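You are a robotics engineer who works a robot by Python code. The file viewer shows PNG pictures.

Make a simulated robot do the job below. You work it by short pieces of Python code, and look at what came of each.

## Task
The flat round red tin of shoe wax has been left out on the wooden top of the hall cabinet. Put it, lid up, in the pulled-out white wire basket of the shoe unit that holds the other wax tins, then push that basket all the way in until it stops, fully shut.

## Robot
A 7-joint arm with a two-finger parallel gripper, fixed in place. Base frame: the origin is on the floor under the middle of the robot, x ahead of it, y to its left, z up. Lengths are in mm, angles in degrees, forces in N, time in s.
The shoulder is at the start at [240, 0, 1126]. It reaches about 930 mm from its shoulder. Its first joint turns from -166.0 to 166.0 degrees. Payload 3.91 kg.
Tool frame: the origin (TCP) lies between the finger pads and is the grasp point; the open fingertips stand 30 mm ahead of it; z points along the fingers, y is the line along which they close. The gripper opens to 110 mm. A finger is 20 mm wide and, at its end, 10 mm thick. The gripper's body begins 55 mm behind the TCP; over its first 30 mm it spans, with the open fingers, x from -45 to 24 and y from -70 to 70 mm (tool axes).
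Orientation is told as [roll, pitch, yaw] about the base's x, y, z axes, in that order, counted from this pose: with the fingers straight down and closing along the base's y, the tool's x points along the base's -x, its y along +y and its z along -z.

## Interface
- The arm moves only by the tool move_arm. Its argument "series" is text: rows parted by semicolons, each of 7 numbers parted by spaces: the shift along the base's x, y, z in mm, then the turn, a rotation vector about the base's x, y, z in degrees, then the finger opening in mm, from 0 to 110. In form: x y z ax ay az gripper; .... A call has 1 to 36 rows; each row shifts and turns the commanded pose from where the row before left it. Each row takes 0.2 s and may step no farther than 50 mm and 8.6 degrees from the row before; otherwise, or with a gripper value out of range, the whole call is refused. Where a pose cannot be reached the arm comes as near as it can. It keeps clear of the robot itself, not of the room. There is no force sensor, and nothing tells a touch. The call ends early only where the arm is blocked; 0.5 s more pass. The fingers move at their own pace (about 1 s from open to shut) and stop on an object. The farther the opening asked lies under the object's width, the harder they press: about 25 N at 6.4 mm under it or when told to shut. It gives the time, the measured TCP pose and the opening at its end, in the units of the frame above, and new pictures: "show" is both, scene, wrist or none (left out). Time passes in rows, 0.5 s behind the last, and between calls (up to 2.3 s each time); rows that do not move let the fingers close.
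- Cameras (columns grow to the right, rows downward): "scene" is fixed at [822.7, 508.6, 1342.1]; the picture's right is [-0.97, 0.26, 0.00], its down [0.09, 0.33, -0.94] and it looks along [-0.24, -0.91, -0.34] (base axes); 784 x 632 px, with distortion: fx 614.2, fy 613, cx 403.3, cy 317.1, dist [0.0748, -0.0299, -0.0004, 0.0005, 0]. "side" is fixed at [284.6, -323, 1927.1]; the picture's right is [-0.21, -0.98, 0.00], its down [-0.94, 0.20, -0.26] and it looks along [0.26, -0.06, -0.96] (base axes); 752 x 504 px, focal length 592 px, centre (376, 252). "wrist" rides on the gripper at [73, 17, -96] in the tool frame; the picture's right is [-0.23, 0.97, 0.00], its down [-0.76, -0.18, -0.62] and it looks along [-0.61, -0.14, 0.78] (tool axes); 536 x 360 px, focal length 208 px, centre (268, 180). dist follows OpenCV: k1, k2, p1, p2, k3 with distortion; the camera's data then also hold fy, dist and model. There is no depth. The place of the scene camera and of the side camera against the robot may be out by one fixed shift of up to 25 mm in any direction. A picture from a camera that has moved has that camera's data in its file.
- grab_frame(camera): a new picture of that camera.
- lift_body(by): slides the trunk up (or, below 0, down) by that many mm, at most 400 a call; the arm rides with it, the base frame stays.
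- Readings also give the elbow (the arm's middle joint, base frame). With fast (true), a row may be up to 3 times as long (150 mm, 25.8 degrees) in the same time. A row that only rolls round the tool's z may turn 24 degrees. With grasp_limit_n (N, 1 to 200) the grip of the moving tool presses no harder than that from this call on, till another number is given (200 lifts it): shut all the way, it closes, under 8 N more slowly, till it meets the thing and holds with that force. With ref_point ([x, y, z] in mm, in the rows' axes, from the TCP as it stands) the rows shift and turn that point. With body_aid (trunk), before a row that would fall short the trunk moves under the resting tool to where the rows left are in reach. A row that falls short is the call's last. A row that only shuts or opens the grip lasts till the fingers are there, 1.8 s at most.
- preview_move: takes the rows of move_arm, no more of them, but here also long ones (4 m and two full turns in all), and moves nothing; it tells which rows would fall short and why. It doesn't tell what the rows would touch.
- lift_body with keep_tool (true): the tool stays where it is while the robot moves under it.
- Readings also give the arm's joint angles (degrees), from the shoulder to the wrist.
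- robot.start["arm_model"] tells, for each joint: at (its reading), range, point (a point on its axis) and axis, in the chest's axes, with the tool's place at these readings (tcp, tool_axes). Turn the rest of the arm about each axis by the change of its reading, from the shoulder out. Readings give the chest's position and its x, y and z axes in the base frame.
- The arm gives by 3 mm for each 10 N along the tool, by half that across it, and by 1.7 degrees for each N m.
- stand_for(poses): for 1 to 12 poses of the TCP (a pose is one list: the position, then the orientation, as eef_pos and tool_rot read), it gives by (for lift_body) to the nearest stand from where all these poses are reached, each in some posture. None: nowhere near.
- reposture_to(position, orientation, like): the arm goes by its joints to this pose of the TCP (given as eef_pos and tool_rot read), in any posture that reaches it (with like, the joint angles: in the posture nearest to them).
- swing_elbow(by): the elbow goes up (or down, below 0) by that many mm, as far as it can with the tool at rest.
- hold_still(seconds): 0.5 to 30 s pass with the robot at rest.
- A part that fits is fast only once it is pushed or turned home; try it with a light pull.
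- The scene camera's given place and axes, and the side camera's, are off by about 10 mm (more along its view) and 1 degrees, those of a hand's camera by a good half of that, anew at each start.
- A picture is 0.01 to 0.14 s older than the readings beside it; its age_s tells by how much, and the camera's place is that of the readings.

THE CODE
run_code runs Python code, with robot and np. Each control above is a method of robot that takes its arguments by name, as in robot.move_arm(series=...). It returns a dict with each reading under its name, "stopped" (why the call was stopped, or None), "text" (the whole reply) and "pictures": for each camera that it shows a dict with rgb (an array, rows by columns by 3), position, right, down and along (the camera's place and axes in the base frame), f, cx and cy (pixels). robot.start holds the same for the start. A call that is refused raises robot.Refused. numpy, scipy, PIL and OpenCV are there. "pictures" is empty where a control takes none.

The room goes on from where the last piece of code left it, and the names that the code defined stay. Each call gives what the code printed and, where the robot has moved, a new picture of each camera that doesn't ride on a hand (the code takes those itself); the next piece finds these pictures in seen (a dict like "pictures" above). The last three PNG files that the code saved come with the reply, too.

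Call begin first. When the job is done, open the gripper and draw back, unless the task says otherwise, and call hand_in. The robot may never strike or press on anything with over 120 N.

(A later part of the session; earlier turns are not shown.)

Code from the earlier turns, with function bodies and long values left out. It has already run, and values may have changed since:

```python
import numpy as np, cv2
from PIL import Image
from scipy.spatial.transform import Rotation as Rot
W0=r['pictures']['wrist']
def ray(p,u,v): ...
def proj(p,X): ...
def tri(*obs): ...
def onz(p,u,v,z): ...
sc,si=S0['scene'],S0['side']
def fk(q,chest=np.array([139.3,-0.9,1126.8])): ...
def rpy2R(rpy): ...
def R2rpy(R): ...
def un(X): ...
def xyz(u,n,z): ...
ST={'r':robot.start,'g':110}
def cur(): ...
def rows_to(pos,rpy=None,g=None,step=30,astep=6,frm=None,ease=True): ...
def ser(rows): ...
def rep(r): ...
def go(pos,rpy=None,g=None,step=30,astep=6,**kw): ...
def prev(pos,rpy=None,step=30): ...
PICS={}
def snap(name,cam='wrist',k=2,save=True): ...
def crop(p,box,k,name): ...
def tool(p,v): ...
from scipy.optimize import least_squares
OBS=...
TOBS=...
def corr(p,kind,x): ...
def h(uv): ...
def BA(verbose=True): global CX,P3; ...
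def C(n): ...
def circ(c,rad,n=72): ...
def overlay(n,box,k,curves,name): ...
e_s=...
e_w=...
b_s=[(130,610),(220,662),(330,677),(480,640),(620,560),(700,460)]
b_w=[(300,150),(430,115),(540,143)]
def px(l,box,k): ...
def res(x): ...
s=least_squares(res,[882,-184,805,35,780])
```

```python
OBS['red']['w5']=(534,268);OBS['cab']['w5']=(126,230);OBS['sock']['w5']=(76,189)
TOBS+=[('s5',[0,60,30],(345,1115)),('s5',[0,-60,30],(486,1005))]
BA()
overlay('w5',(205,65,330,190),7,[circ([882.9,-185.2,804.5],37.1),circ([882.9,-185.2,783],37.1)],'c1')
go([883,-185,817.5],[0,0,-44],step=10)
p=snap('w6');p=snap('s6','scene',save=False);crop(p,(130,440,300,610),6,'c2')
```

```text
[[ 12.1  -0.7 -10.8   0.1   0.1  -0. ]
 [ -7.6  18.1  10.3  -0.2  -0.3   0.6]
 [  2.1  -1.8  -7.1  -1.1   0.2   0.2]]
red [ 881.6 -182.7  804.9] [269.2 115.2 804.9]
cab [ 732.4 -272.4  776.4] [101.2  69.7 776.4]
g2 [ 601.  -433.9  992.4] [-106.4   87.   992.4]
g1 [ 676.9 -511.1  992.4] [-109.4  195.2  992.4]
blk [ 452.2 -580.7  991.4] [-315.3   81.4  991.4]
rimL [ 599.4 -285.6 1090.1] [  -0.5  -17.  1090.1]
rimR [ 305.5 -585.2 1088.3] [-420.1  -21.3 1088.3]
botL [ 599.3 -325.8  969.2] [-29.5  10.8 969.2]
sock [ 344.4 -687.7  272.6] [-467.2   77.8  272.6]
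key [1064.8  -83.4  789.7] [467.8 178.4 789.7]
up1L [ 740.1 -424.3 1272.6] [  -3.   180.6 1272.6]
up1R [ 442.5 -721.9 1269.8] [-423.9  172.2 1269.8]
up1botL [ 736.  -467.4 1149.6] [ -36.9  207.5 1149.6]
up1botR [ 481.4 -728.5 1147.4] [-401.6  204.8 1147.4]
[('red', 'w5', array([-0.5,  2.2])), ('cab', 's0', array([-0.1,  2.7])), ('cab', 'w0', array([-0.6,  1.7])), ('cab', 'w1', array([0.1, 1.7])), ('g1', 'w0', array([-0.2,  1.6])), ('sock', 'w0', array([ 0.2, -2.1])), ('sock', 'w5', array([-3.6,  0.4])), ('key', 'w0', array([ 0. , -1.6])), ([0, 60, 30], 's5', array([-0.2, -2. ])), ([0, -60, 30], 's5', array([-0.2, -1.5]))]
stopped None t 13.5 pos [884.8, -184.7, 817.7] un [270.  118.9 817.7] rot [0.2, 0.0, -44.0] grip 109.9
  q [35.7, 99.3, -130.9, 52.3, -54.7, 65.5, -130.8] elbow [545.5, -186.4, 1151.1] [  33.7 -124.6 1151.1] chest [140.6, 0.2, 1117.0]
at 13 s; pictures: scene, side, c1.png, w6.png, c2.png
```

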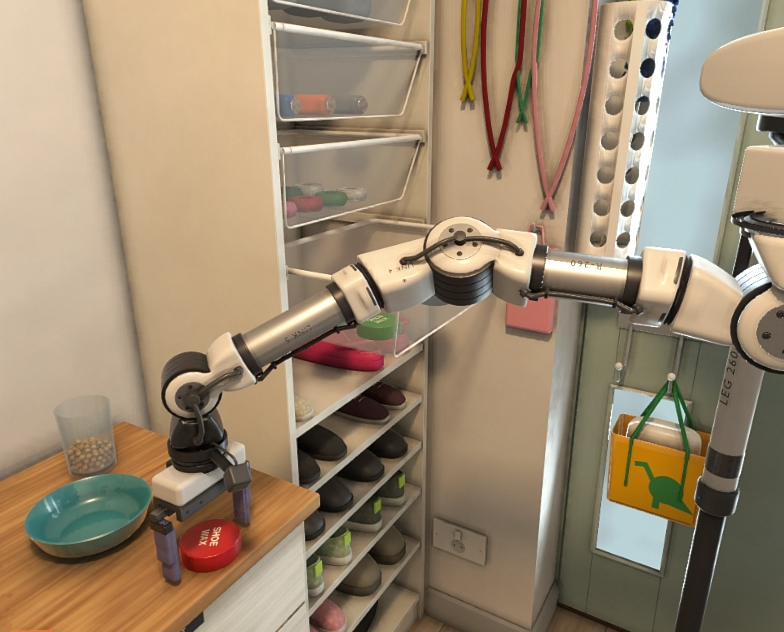

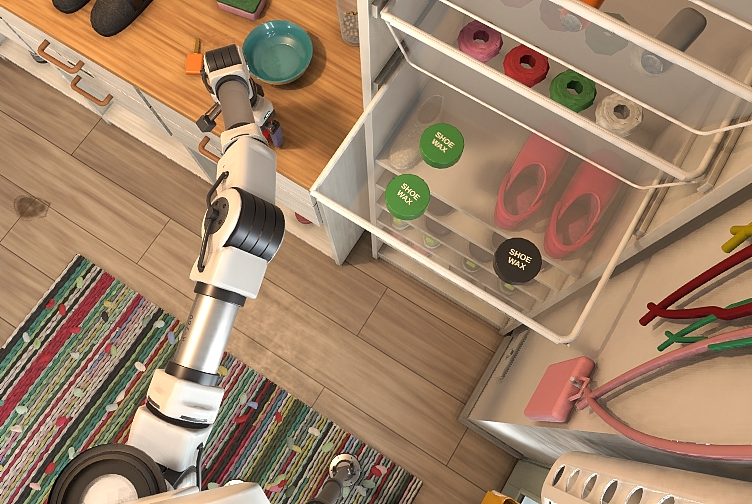

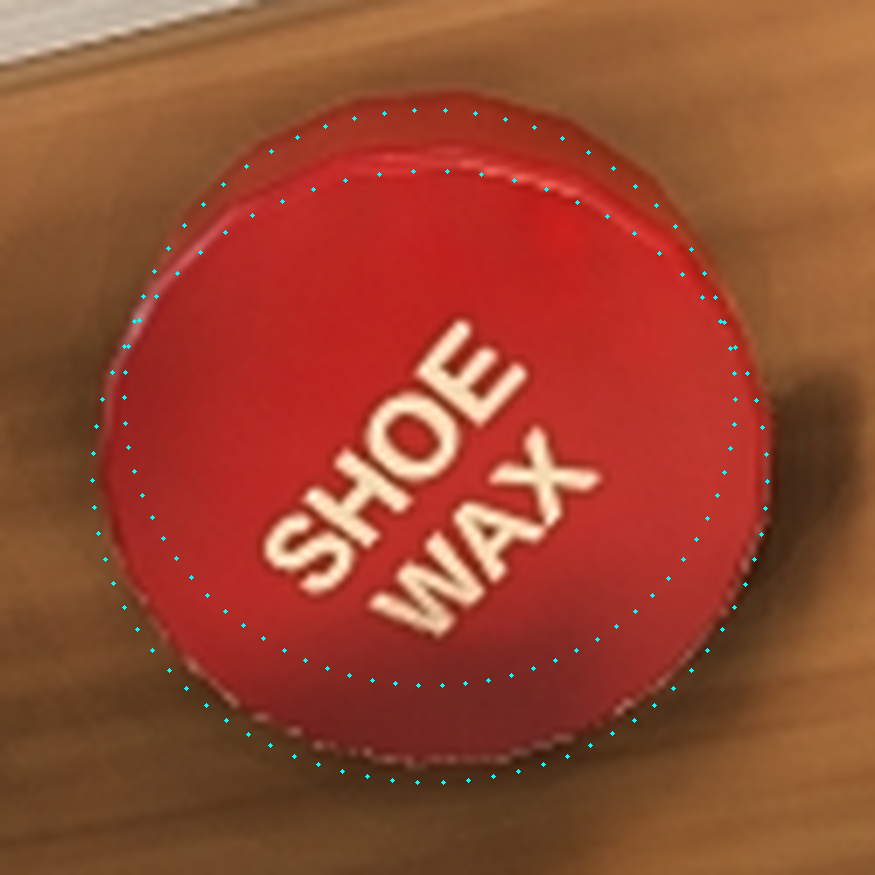

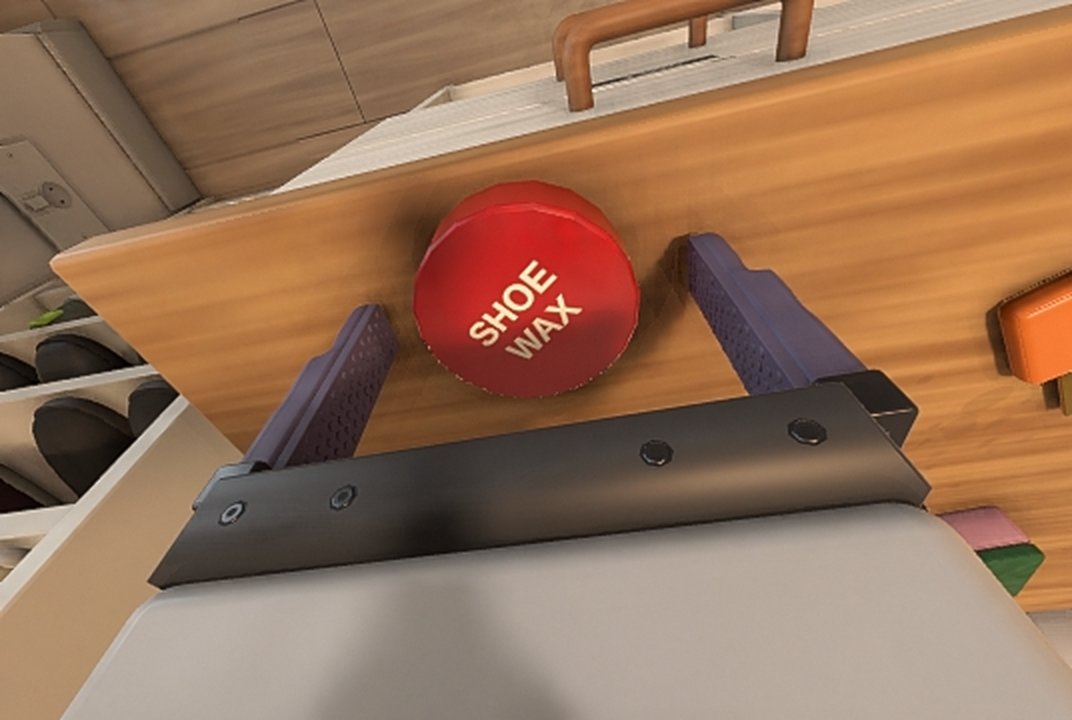

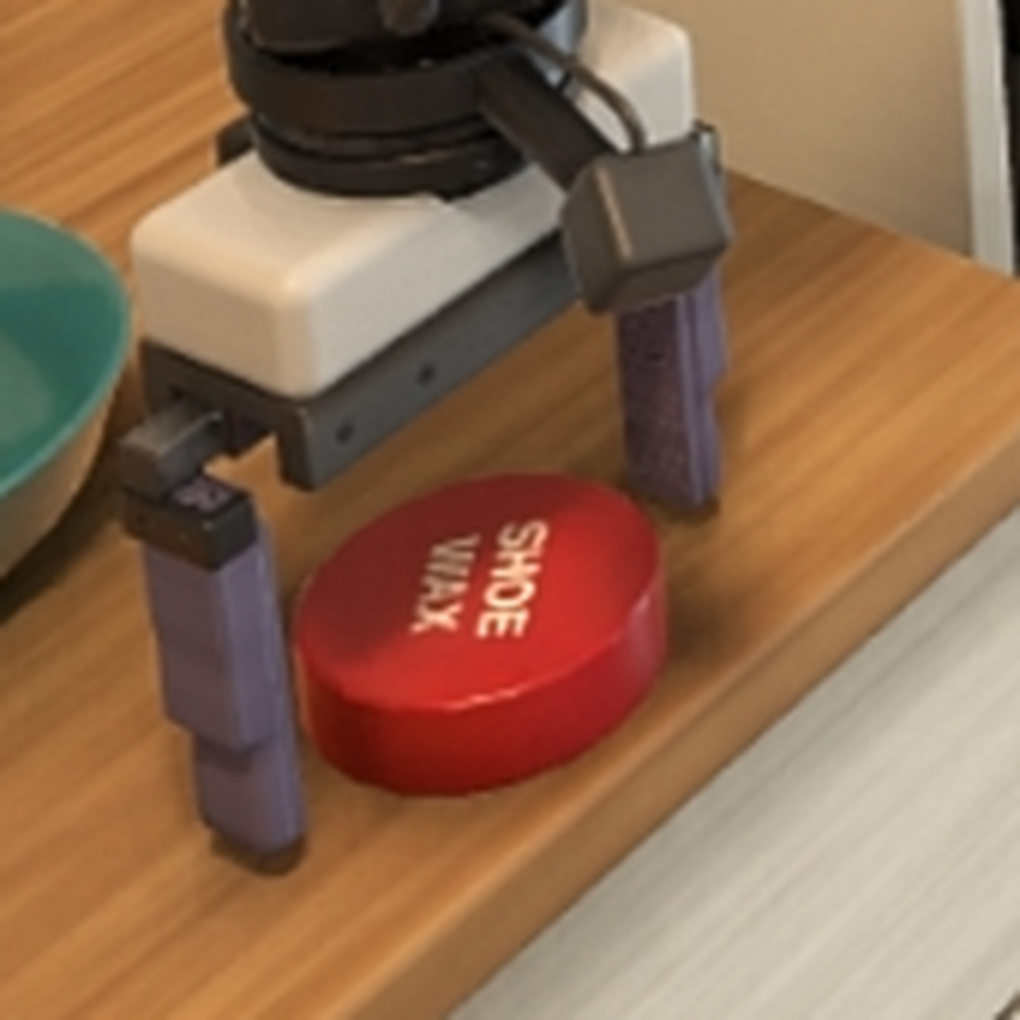

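```python
p=PICS['w6'];P,R=p['tcp']
for z in (803,805,807,809):
    X=onz(C('w6'),*h((526,310)),z);print(z,X,R.T@(X-P))
for v in ([0,55,30],[0,-55,30],[0,0,30],[0,0,13]): print(v,2*proj(C('w6'),tool(p,v))+.5)
p=PICS['s6']
for v in ([0,60,30],[0,-60,30],[0,0,13]): print(v,(proj(C('s6'),tool(p,v))-[130,440]+.5)*6)
```

```text
803 [ 881.4 -181.7  803. ] [ 4.5 -0.3 14.7]
805 [ 880.8 -180.6  805. ] [ 5.7  0.1 12.7]
807 [ 880.1 -179.5  807. ] [ 7.   0.4 10.7]
809 [ 879.5 -178.4  809. ] [8.2 0.8 8.7]
[0, 55, 30] [685.  265.3]
[0, -55, 30] [390.6 325.9]
[0, 0, 30] [530.2 297.1]
[0, 0, 13] [529.9 323.7]
[0, 60, 30] [254.7 837.5]
[0, -60, 30] [674.8 495.3]
[0, 0, 13] [471.3 589.8]
at 13 s; pictures: none, as the robot has not moved
```

```python
go([881.2,-181.4,817.3],[0,0,-44],step=10)
r=robot.move_arm(series='0 0 0 0 0 0 82; 0 0 0 0 0 0 82',grasp_limit_n=25);rep(r)
r=robot.move_arm(series='0 0 0 0 0 0 0; 0 0 0 0 0 0 0; 0 0 0 0 0 0 0',grasp_limit_n=25);rep(r);ST['g']=0
p=snap('w7');p=snap('s7','scene',save=False);crop(p,(130,440,300,610),6,'c2')
```

```text
stopped None t 14.2 pos [880.3, -182.2, 816.6] un [268.7 113.9 816.6] rot [-0.2, -0.3, -44.0] grip 109.9
  q [36.6, 100.1, -129.9, 54.6, -56.4, 65.6, -129.0] elbow [544.5, -189.2, 1152.1] [  30.9 -123.4 1152.1] chest [139.1, -0.5, 1111.9]
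stopped None t 15.2 pos [881.5, -182.3, 815.5] un [269.5 114.8 815.5] rot [-0.5, 0.2, -43.9] grip 82.1
  q [36.3, 99.7, -129.8, 53.8, -56.2, 66.3, -129.4] elbow [542.4, -188.8, 1153.2] [  29.8 -125.2 1153.2] chest [139.2, -0.6, 1111.9]
stopped None t 16.4 pos [881.0, -182.0, 815.9] un [269.3 114.3 815.9] rot [-0.4, -0.2, -44.0] grip 74.9
  q [36.6, 100.1, -129.9, 54.7, -56.4, 65.6, -129.0] elbow [543.8, -191.9, 1152.5] [  28.5 -122.  1152.5] chest [139.2, -0.6, 1111.9]
at 16 s; pictures: scene, side, w7.png, c2.png
```

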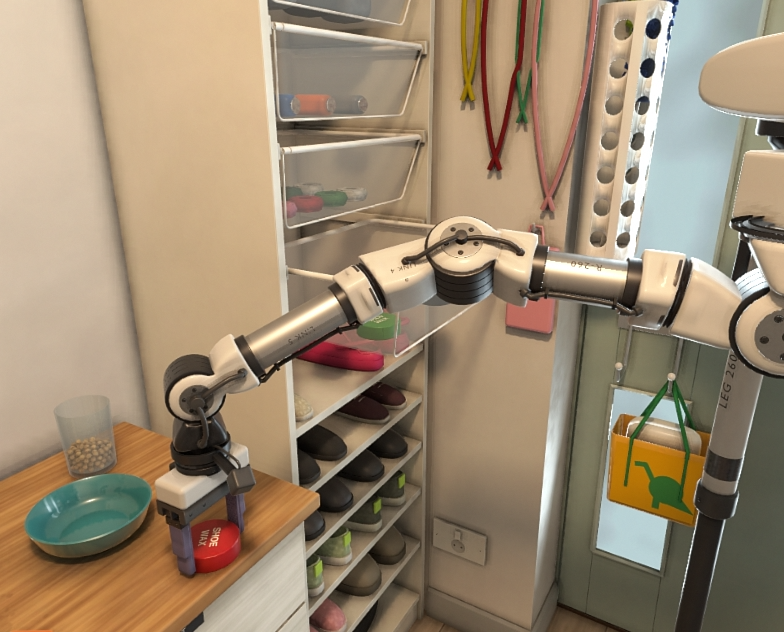

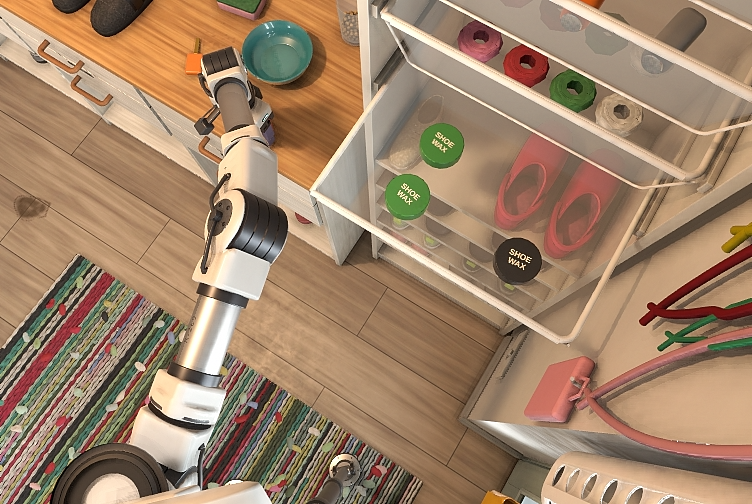

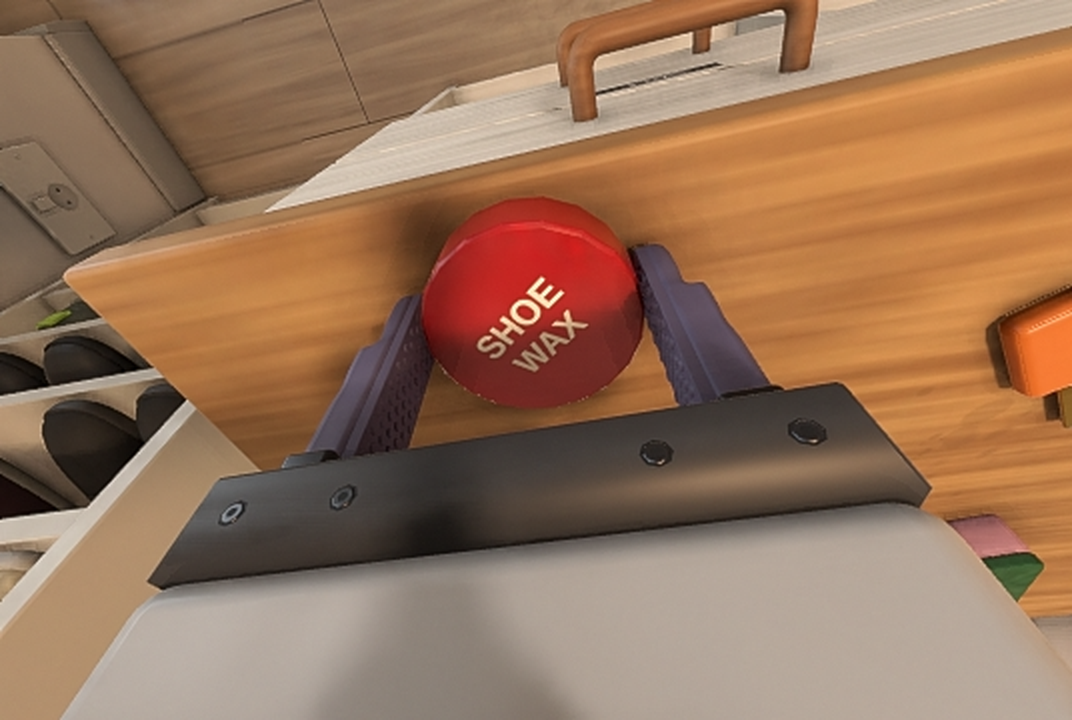

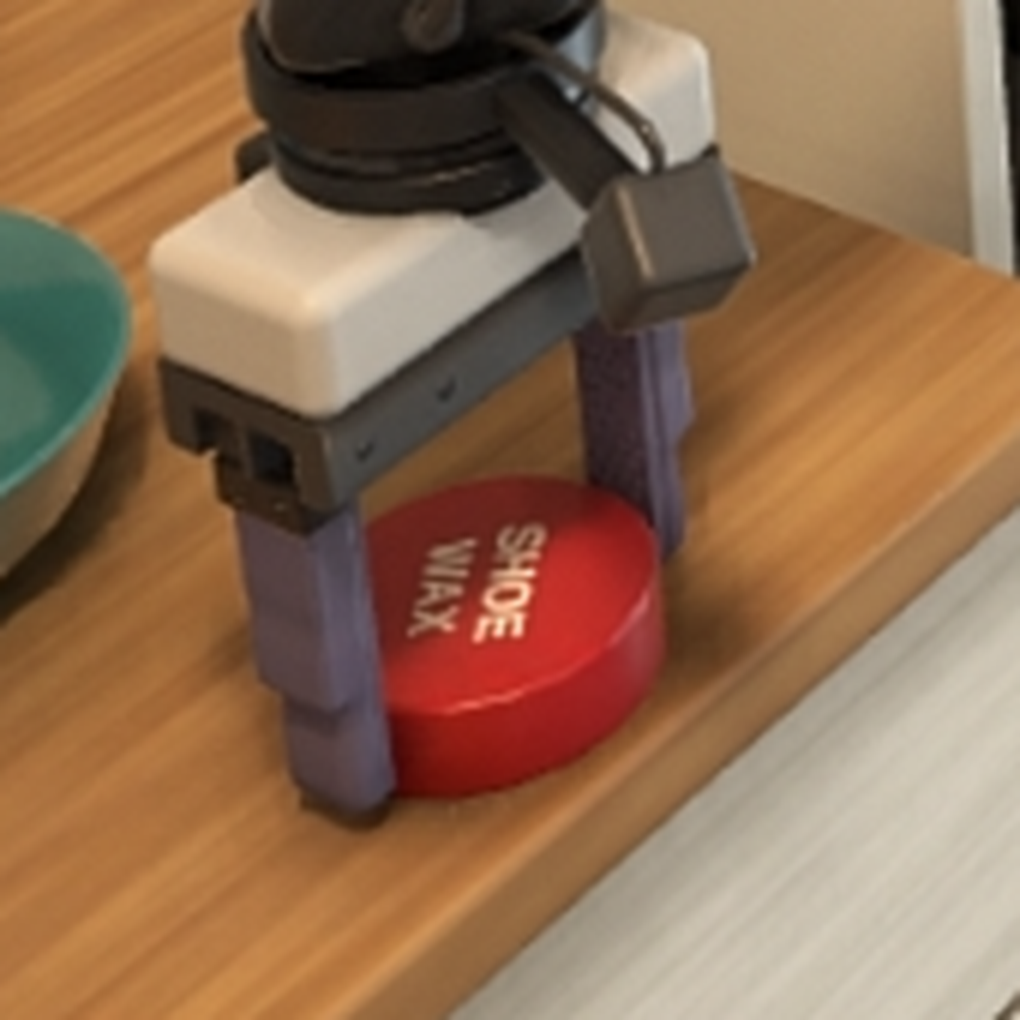

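```python
go([881,-182,900],[0,0,-44],step=15)
p=snap('w8')
go(xyz(250,30,1060),[0,0,-55],step=25)
p=snap('w9',save=False);p=snap('s9','scene',save=False);crop(p,(150,250,350,500),5,'c2')
for a,b in [((1073,452),(1160,765)),((1175,500),(1110,930)),((1200,500),(1090,990)),((1098,410),(1165,800)),((990,330),(1300,625))]:
    X,e=tri((C('s0'),*h(a)),(C('d0'),*h(b)));print(X,e,un(X))
```

```text
stopped None t 18.2 pos [879.5, -182.3, 901.2] un [268.1 113.4 901.2] rot [0.1, 0.4, -44.1] grip 74.9
  q [39.3, 105.1, -122.9, 56.5, -57.7, 73.2, -128.3] elbow [533.6, -200.9, 1195.2] [  15.  -123.1 1195.2] chest [139.2, -0.4, 1119.0]
stopped None t 20.6 pos [808.7, -135.7, 1059.0] un [ 252.6   30.  1059. ] rot [0.1, -0.2, -54.4] grip 74.9
  q [54.2, 110.9, -94.5, 79.2, -68.8, 89.6, -101.5] elbow [465.9, -254.3, 1249.6] [ -70.5 -134.9 1249.6] chest [141.2, 0.1, 1126.8]
[ 247.6 -578.1 1106.5] [1.9, 1.9] [-455.2  -67.9 1106.5]
[ 154.  -528.7 1062.7] [3.4, 3.4] [-484.4 -169.6 1062.7]
[ 128.9 -508.6 1065.5] [12.4, 12.4] [-487.4 -201.7 1065.5]
[ 230.  -561.9 1149. ] [0.9, 0.9] [-455.7  -91.8 1149. ]
[ 310.9 -647.1 1218.5] [0.2, 0.2] [-461.1   25.5 1218.5]
at 21 s; pictures: scene, side, w8.png, c2.png
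```

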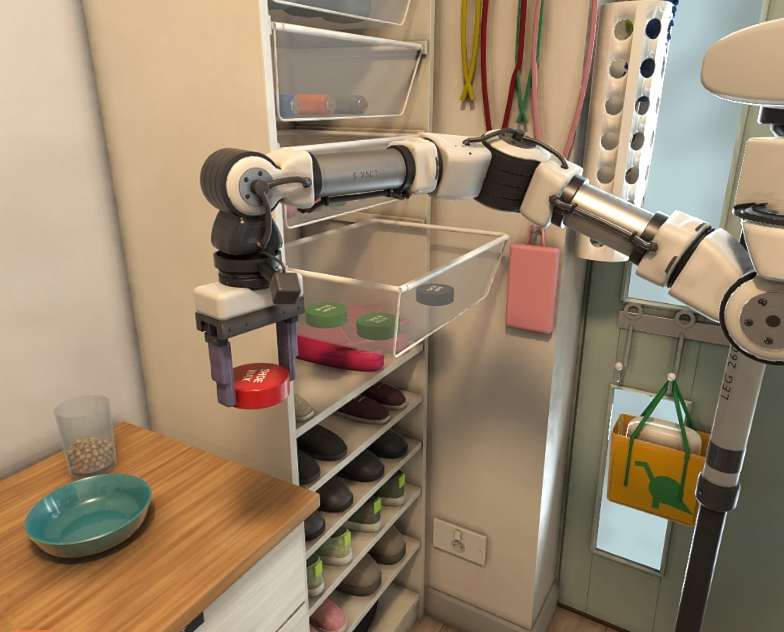

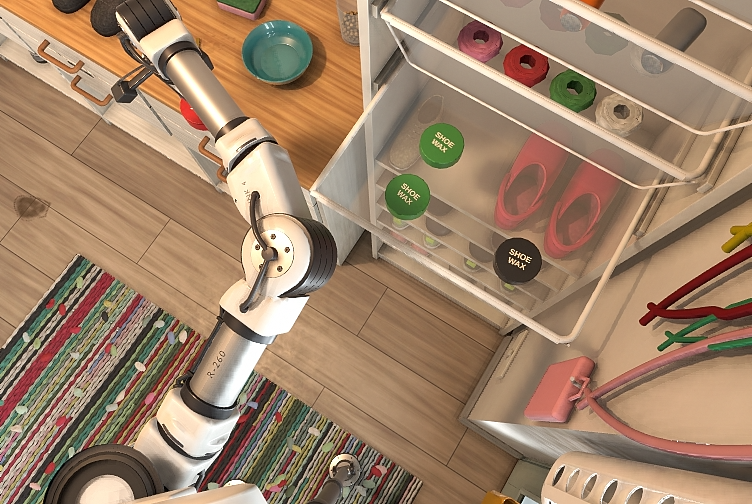

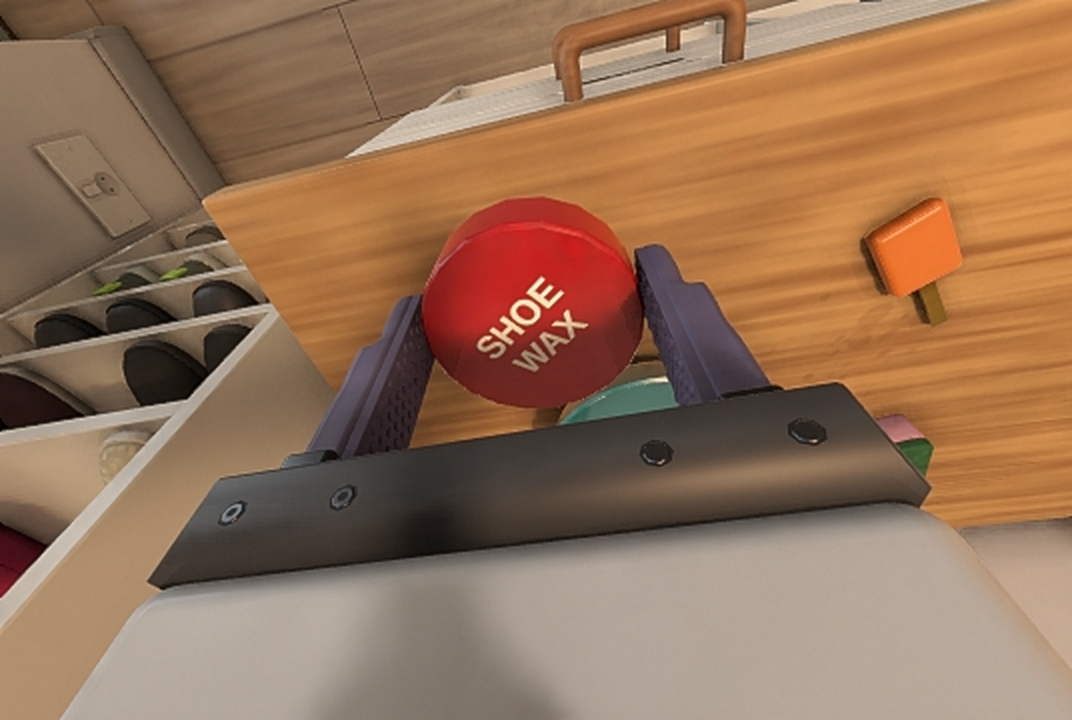

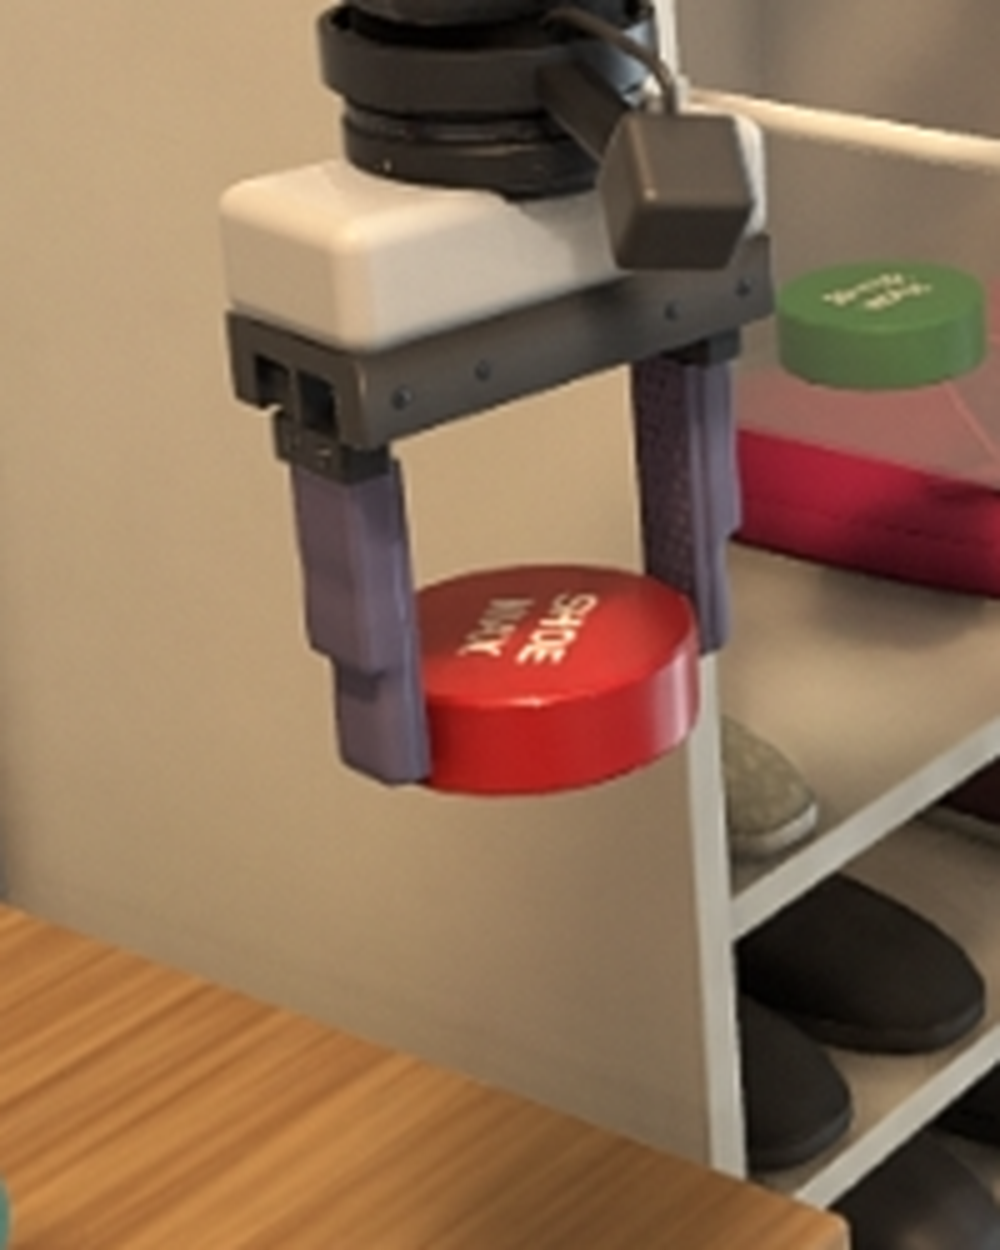

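```python
go(xyz(190,10,1180),[0,0,-65],step=25)
go(xyz(-20,20,1180),[0,0,-80],step=25)
p=snap('w10');p=snap('s10','scene');p=snap('d10','side')
```

```text
stopped None t 22.5 pos [752.1, -170.3, 1182.3] un [ 188.4   13.2 1182.3] rot [-0.1, 0.2, -65.5] grip 74.9
  q [63.0, 117.3, -81.5, 79.4, -63.9, 102.4, -93.3] elbow [414.8, -267.7, 1297.5] [-115.5 -162.5 1297.5] chest [139.7, -0.7, 1126.7]
stopped None t 24.8 pos [609.8, -324.0, 1178.6] un [ -21.    17.1 1178.6] rot [-0.1, 0.0, -79.5] grip 74.9
  q [91.2, 112.1, -72.6, 91.0, -66.6, 105.9, -94.1] elbow [270.0, -331.5, 1270.1] [-261.9 -222.7 1270.1] chest [141.0, -0.2, 1127.5]
at 25 s; pictures: scene, side, w10.png, s10.png, d10.png
```

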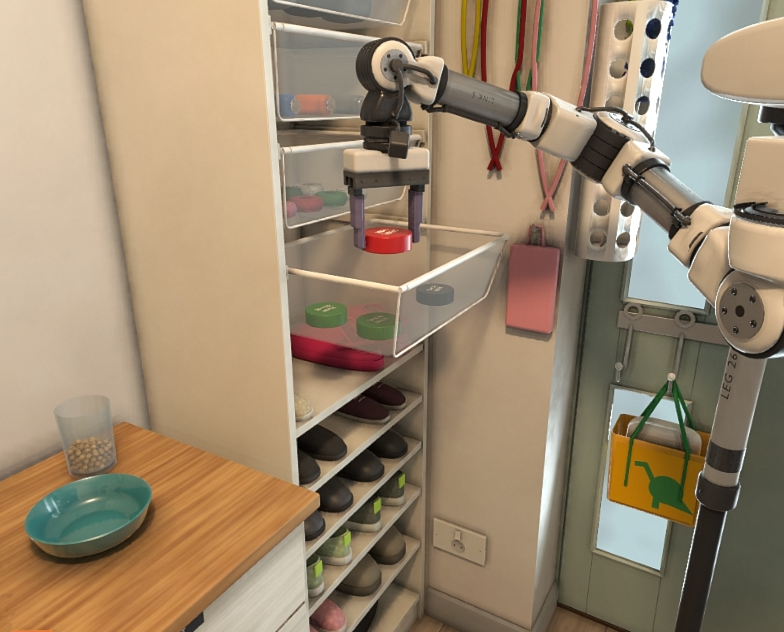

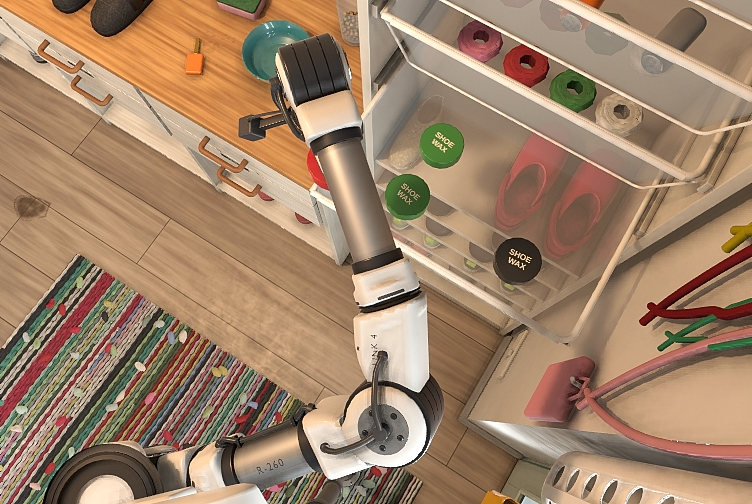

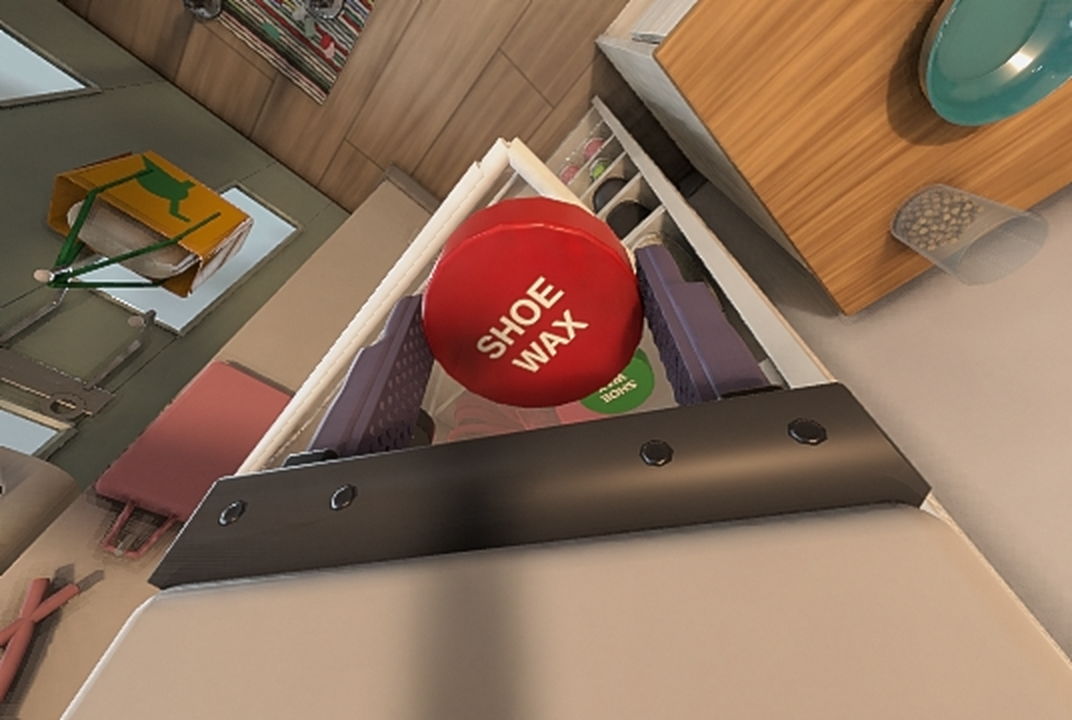

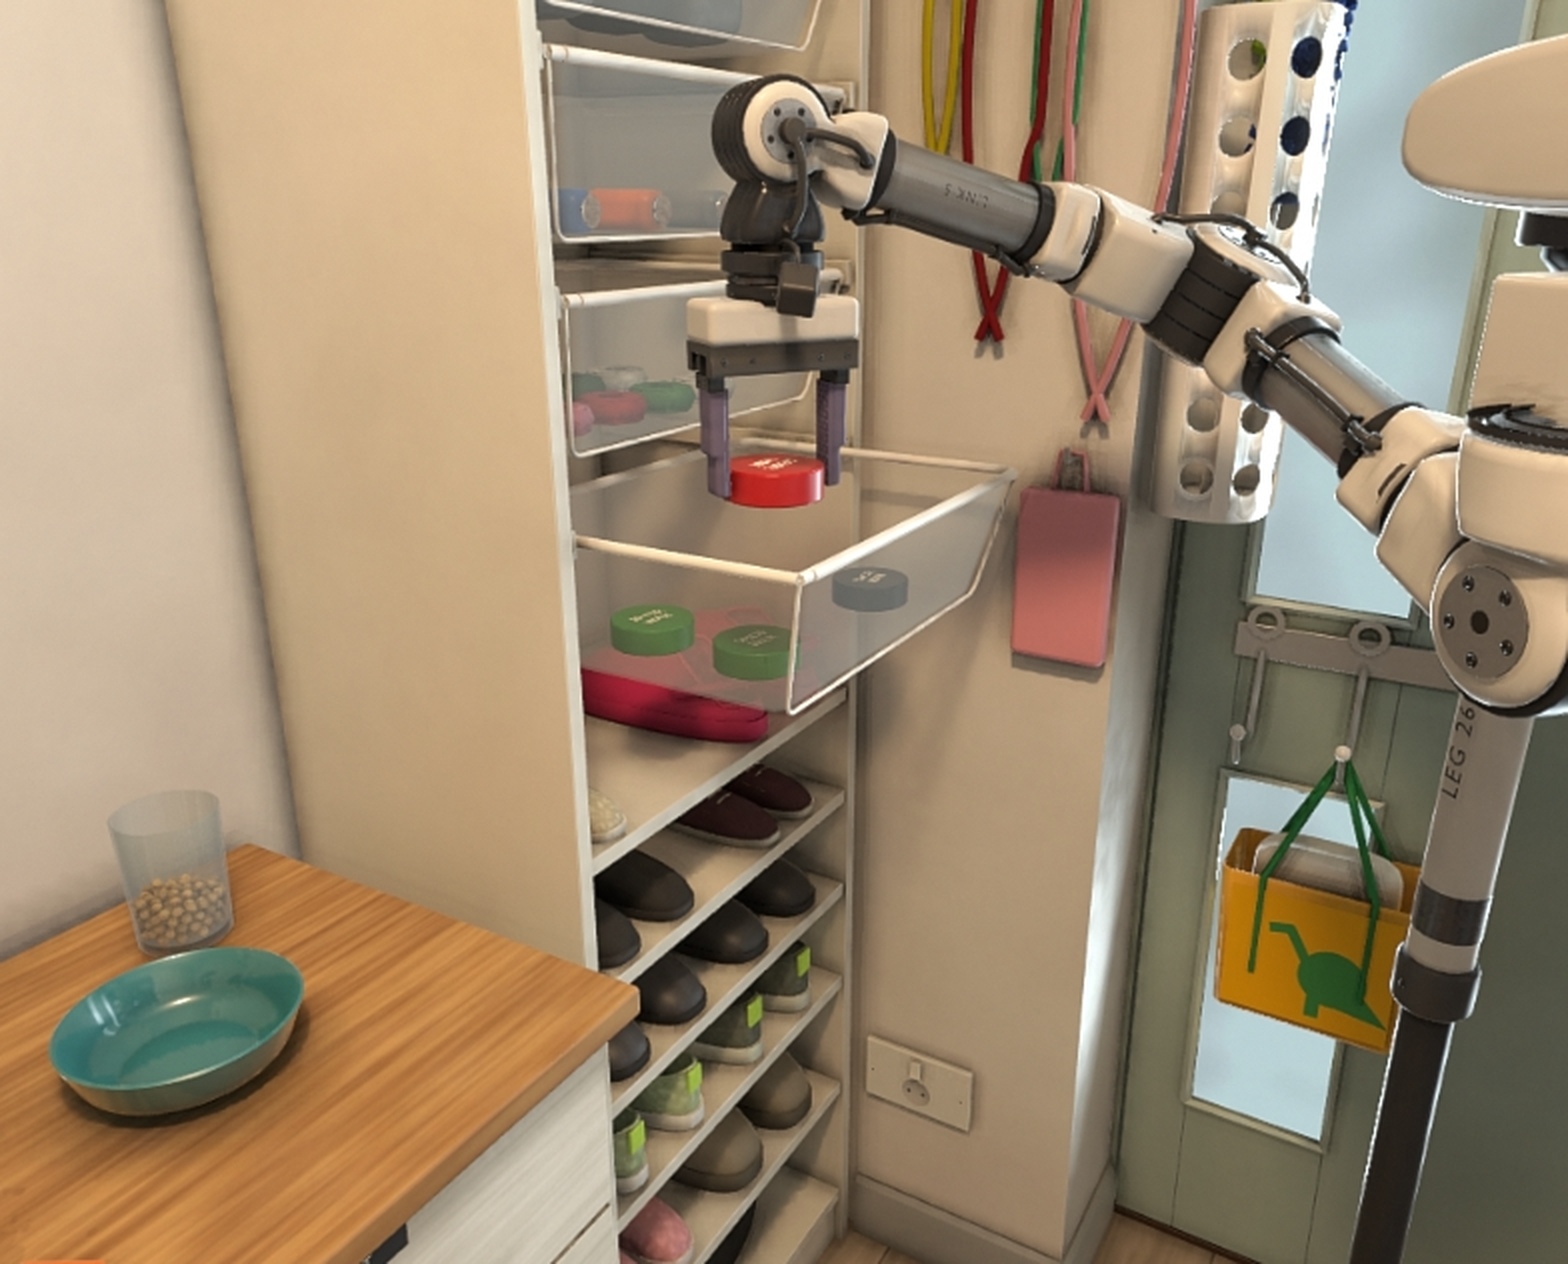

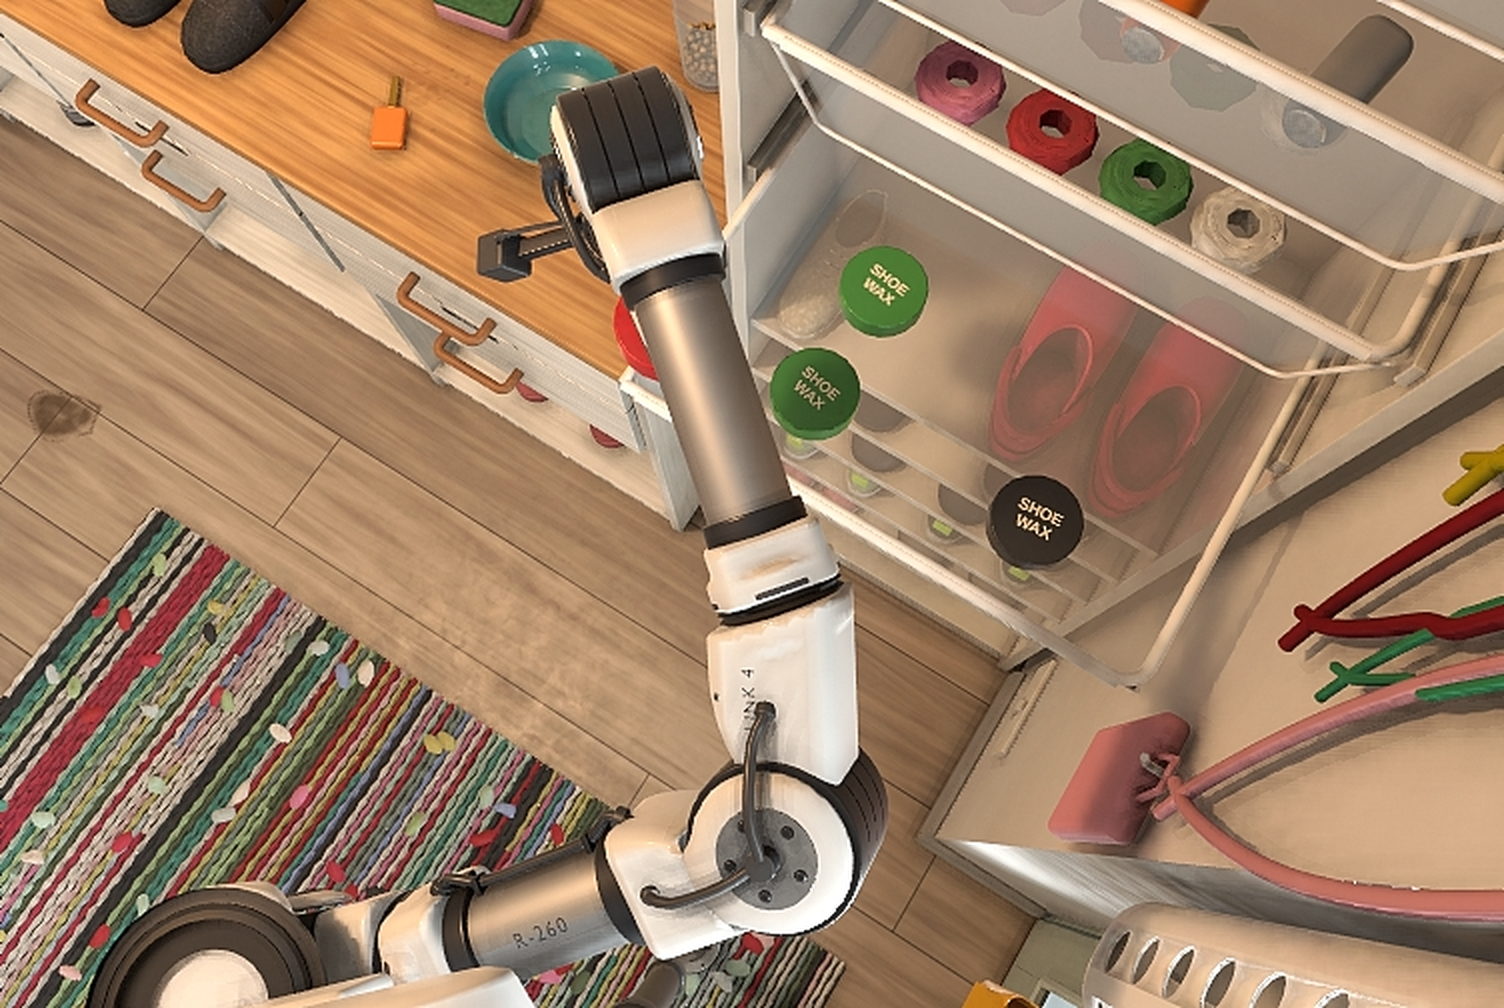

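```python
rep(robot.swing_elbow(by=45))
go(xyz(-130,50,1165),[0,0,-90],step=25)
rep(robot.swing_elbow(by=40))
go(xyz(-211,70,1150),[0,0,-94],step=20)
p=snap('w11');p=snap('s11','scene');p=snap('d11','side')
```

```text
stopped None t 25.4 pos [610.2, -322.1, 1179.4] un [ -19.3   16.1 1179.4] rot [0.3, -0.2, -79.9] grip 74.9
  q [91.5, 112.2, -72.4, 91.3, -66.7, 105.6, -93.5] elbow [265.8, -330.3, 1269.0] [-263.9 -226.5 1269. ] chest [140.9, -0.2, 1127.5]
stopped None t 27.0 pos [558.6, -428.8, 1163.6] un [-132.    52.8 1163.6] rot [-0.3, 0.1, -90.0] grip 74.9
  q [97.8, 109.6, -75.2, 82.7, -71.6, 106.6, -99.8] elbow [227.8, -338.4, 1258.2] [-296.1 -248.3 1258.2] chest [141.0, -0.3, 1127.5]
stopped None t 27.5 pos [559.5, -427.7, 1165.2] un [-130.6   52.7 1165.2] rot [-0.3, 0.0, -90.0] grip 74.9
  q [98.3, 112.3, -77.7, 82.4, -68.8, 104.4, -100.9] elbow [227.9, -332.4, 1266.6] [-291.7 -252.4 1266.6] chest [140.6, -0.6, 1124.5]
stopped None t 29.1 pos [515.1, -496.2, 1149.1] un [-210.8   68.2 1149.1] rot [-0.3, 0.2, -93.8] grip 74.9
  q [101.4, 110.2, -79.8, 75.4, -72.4, 104.7, -108.2] elbow [205.1, -337.4, 1257.7] [-311.1 -265.4 1257.7] chest [140.6, -0.9, 1124.7]
at 29 s; pictures: scene, side, w11.png, s11.png, d11.png
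```

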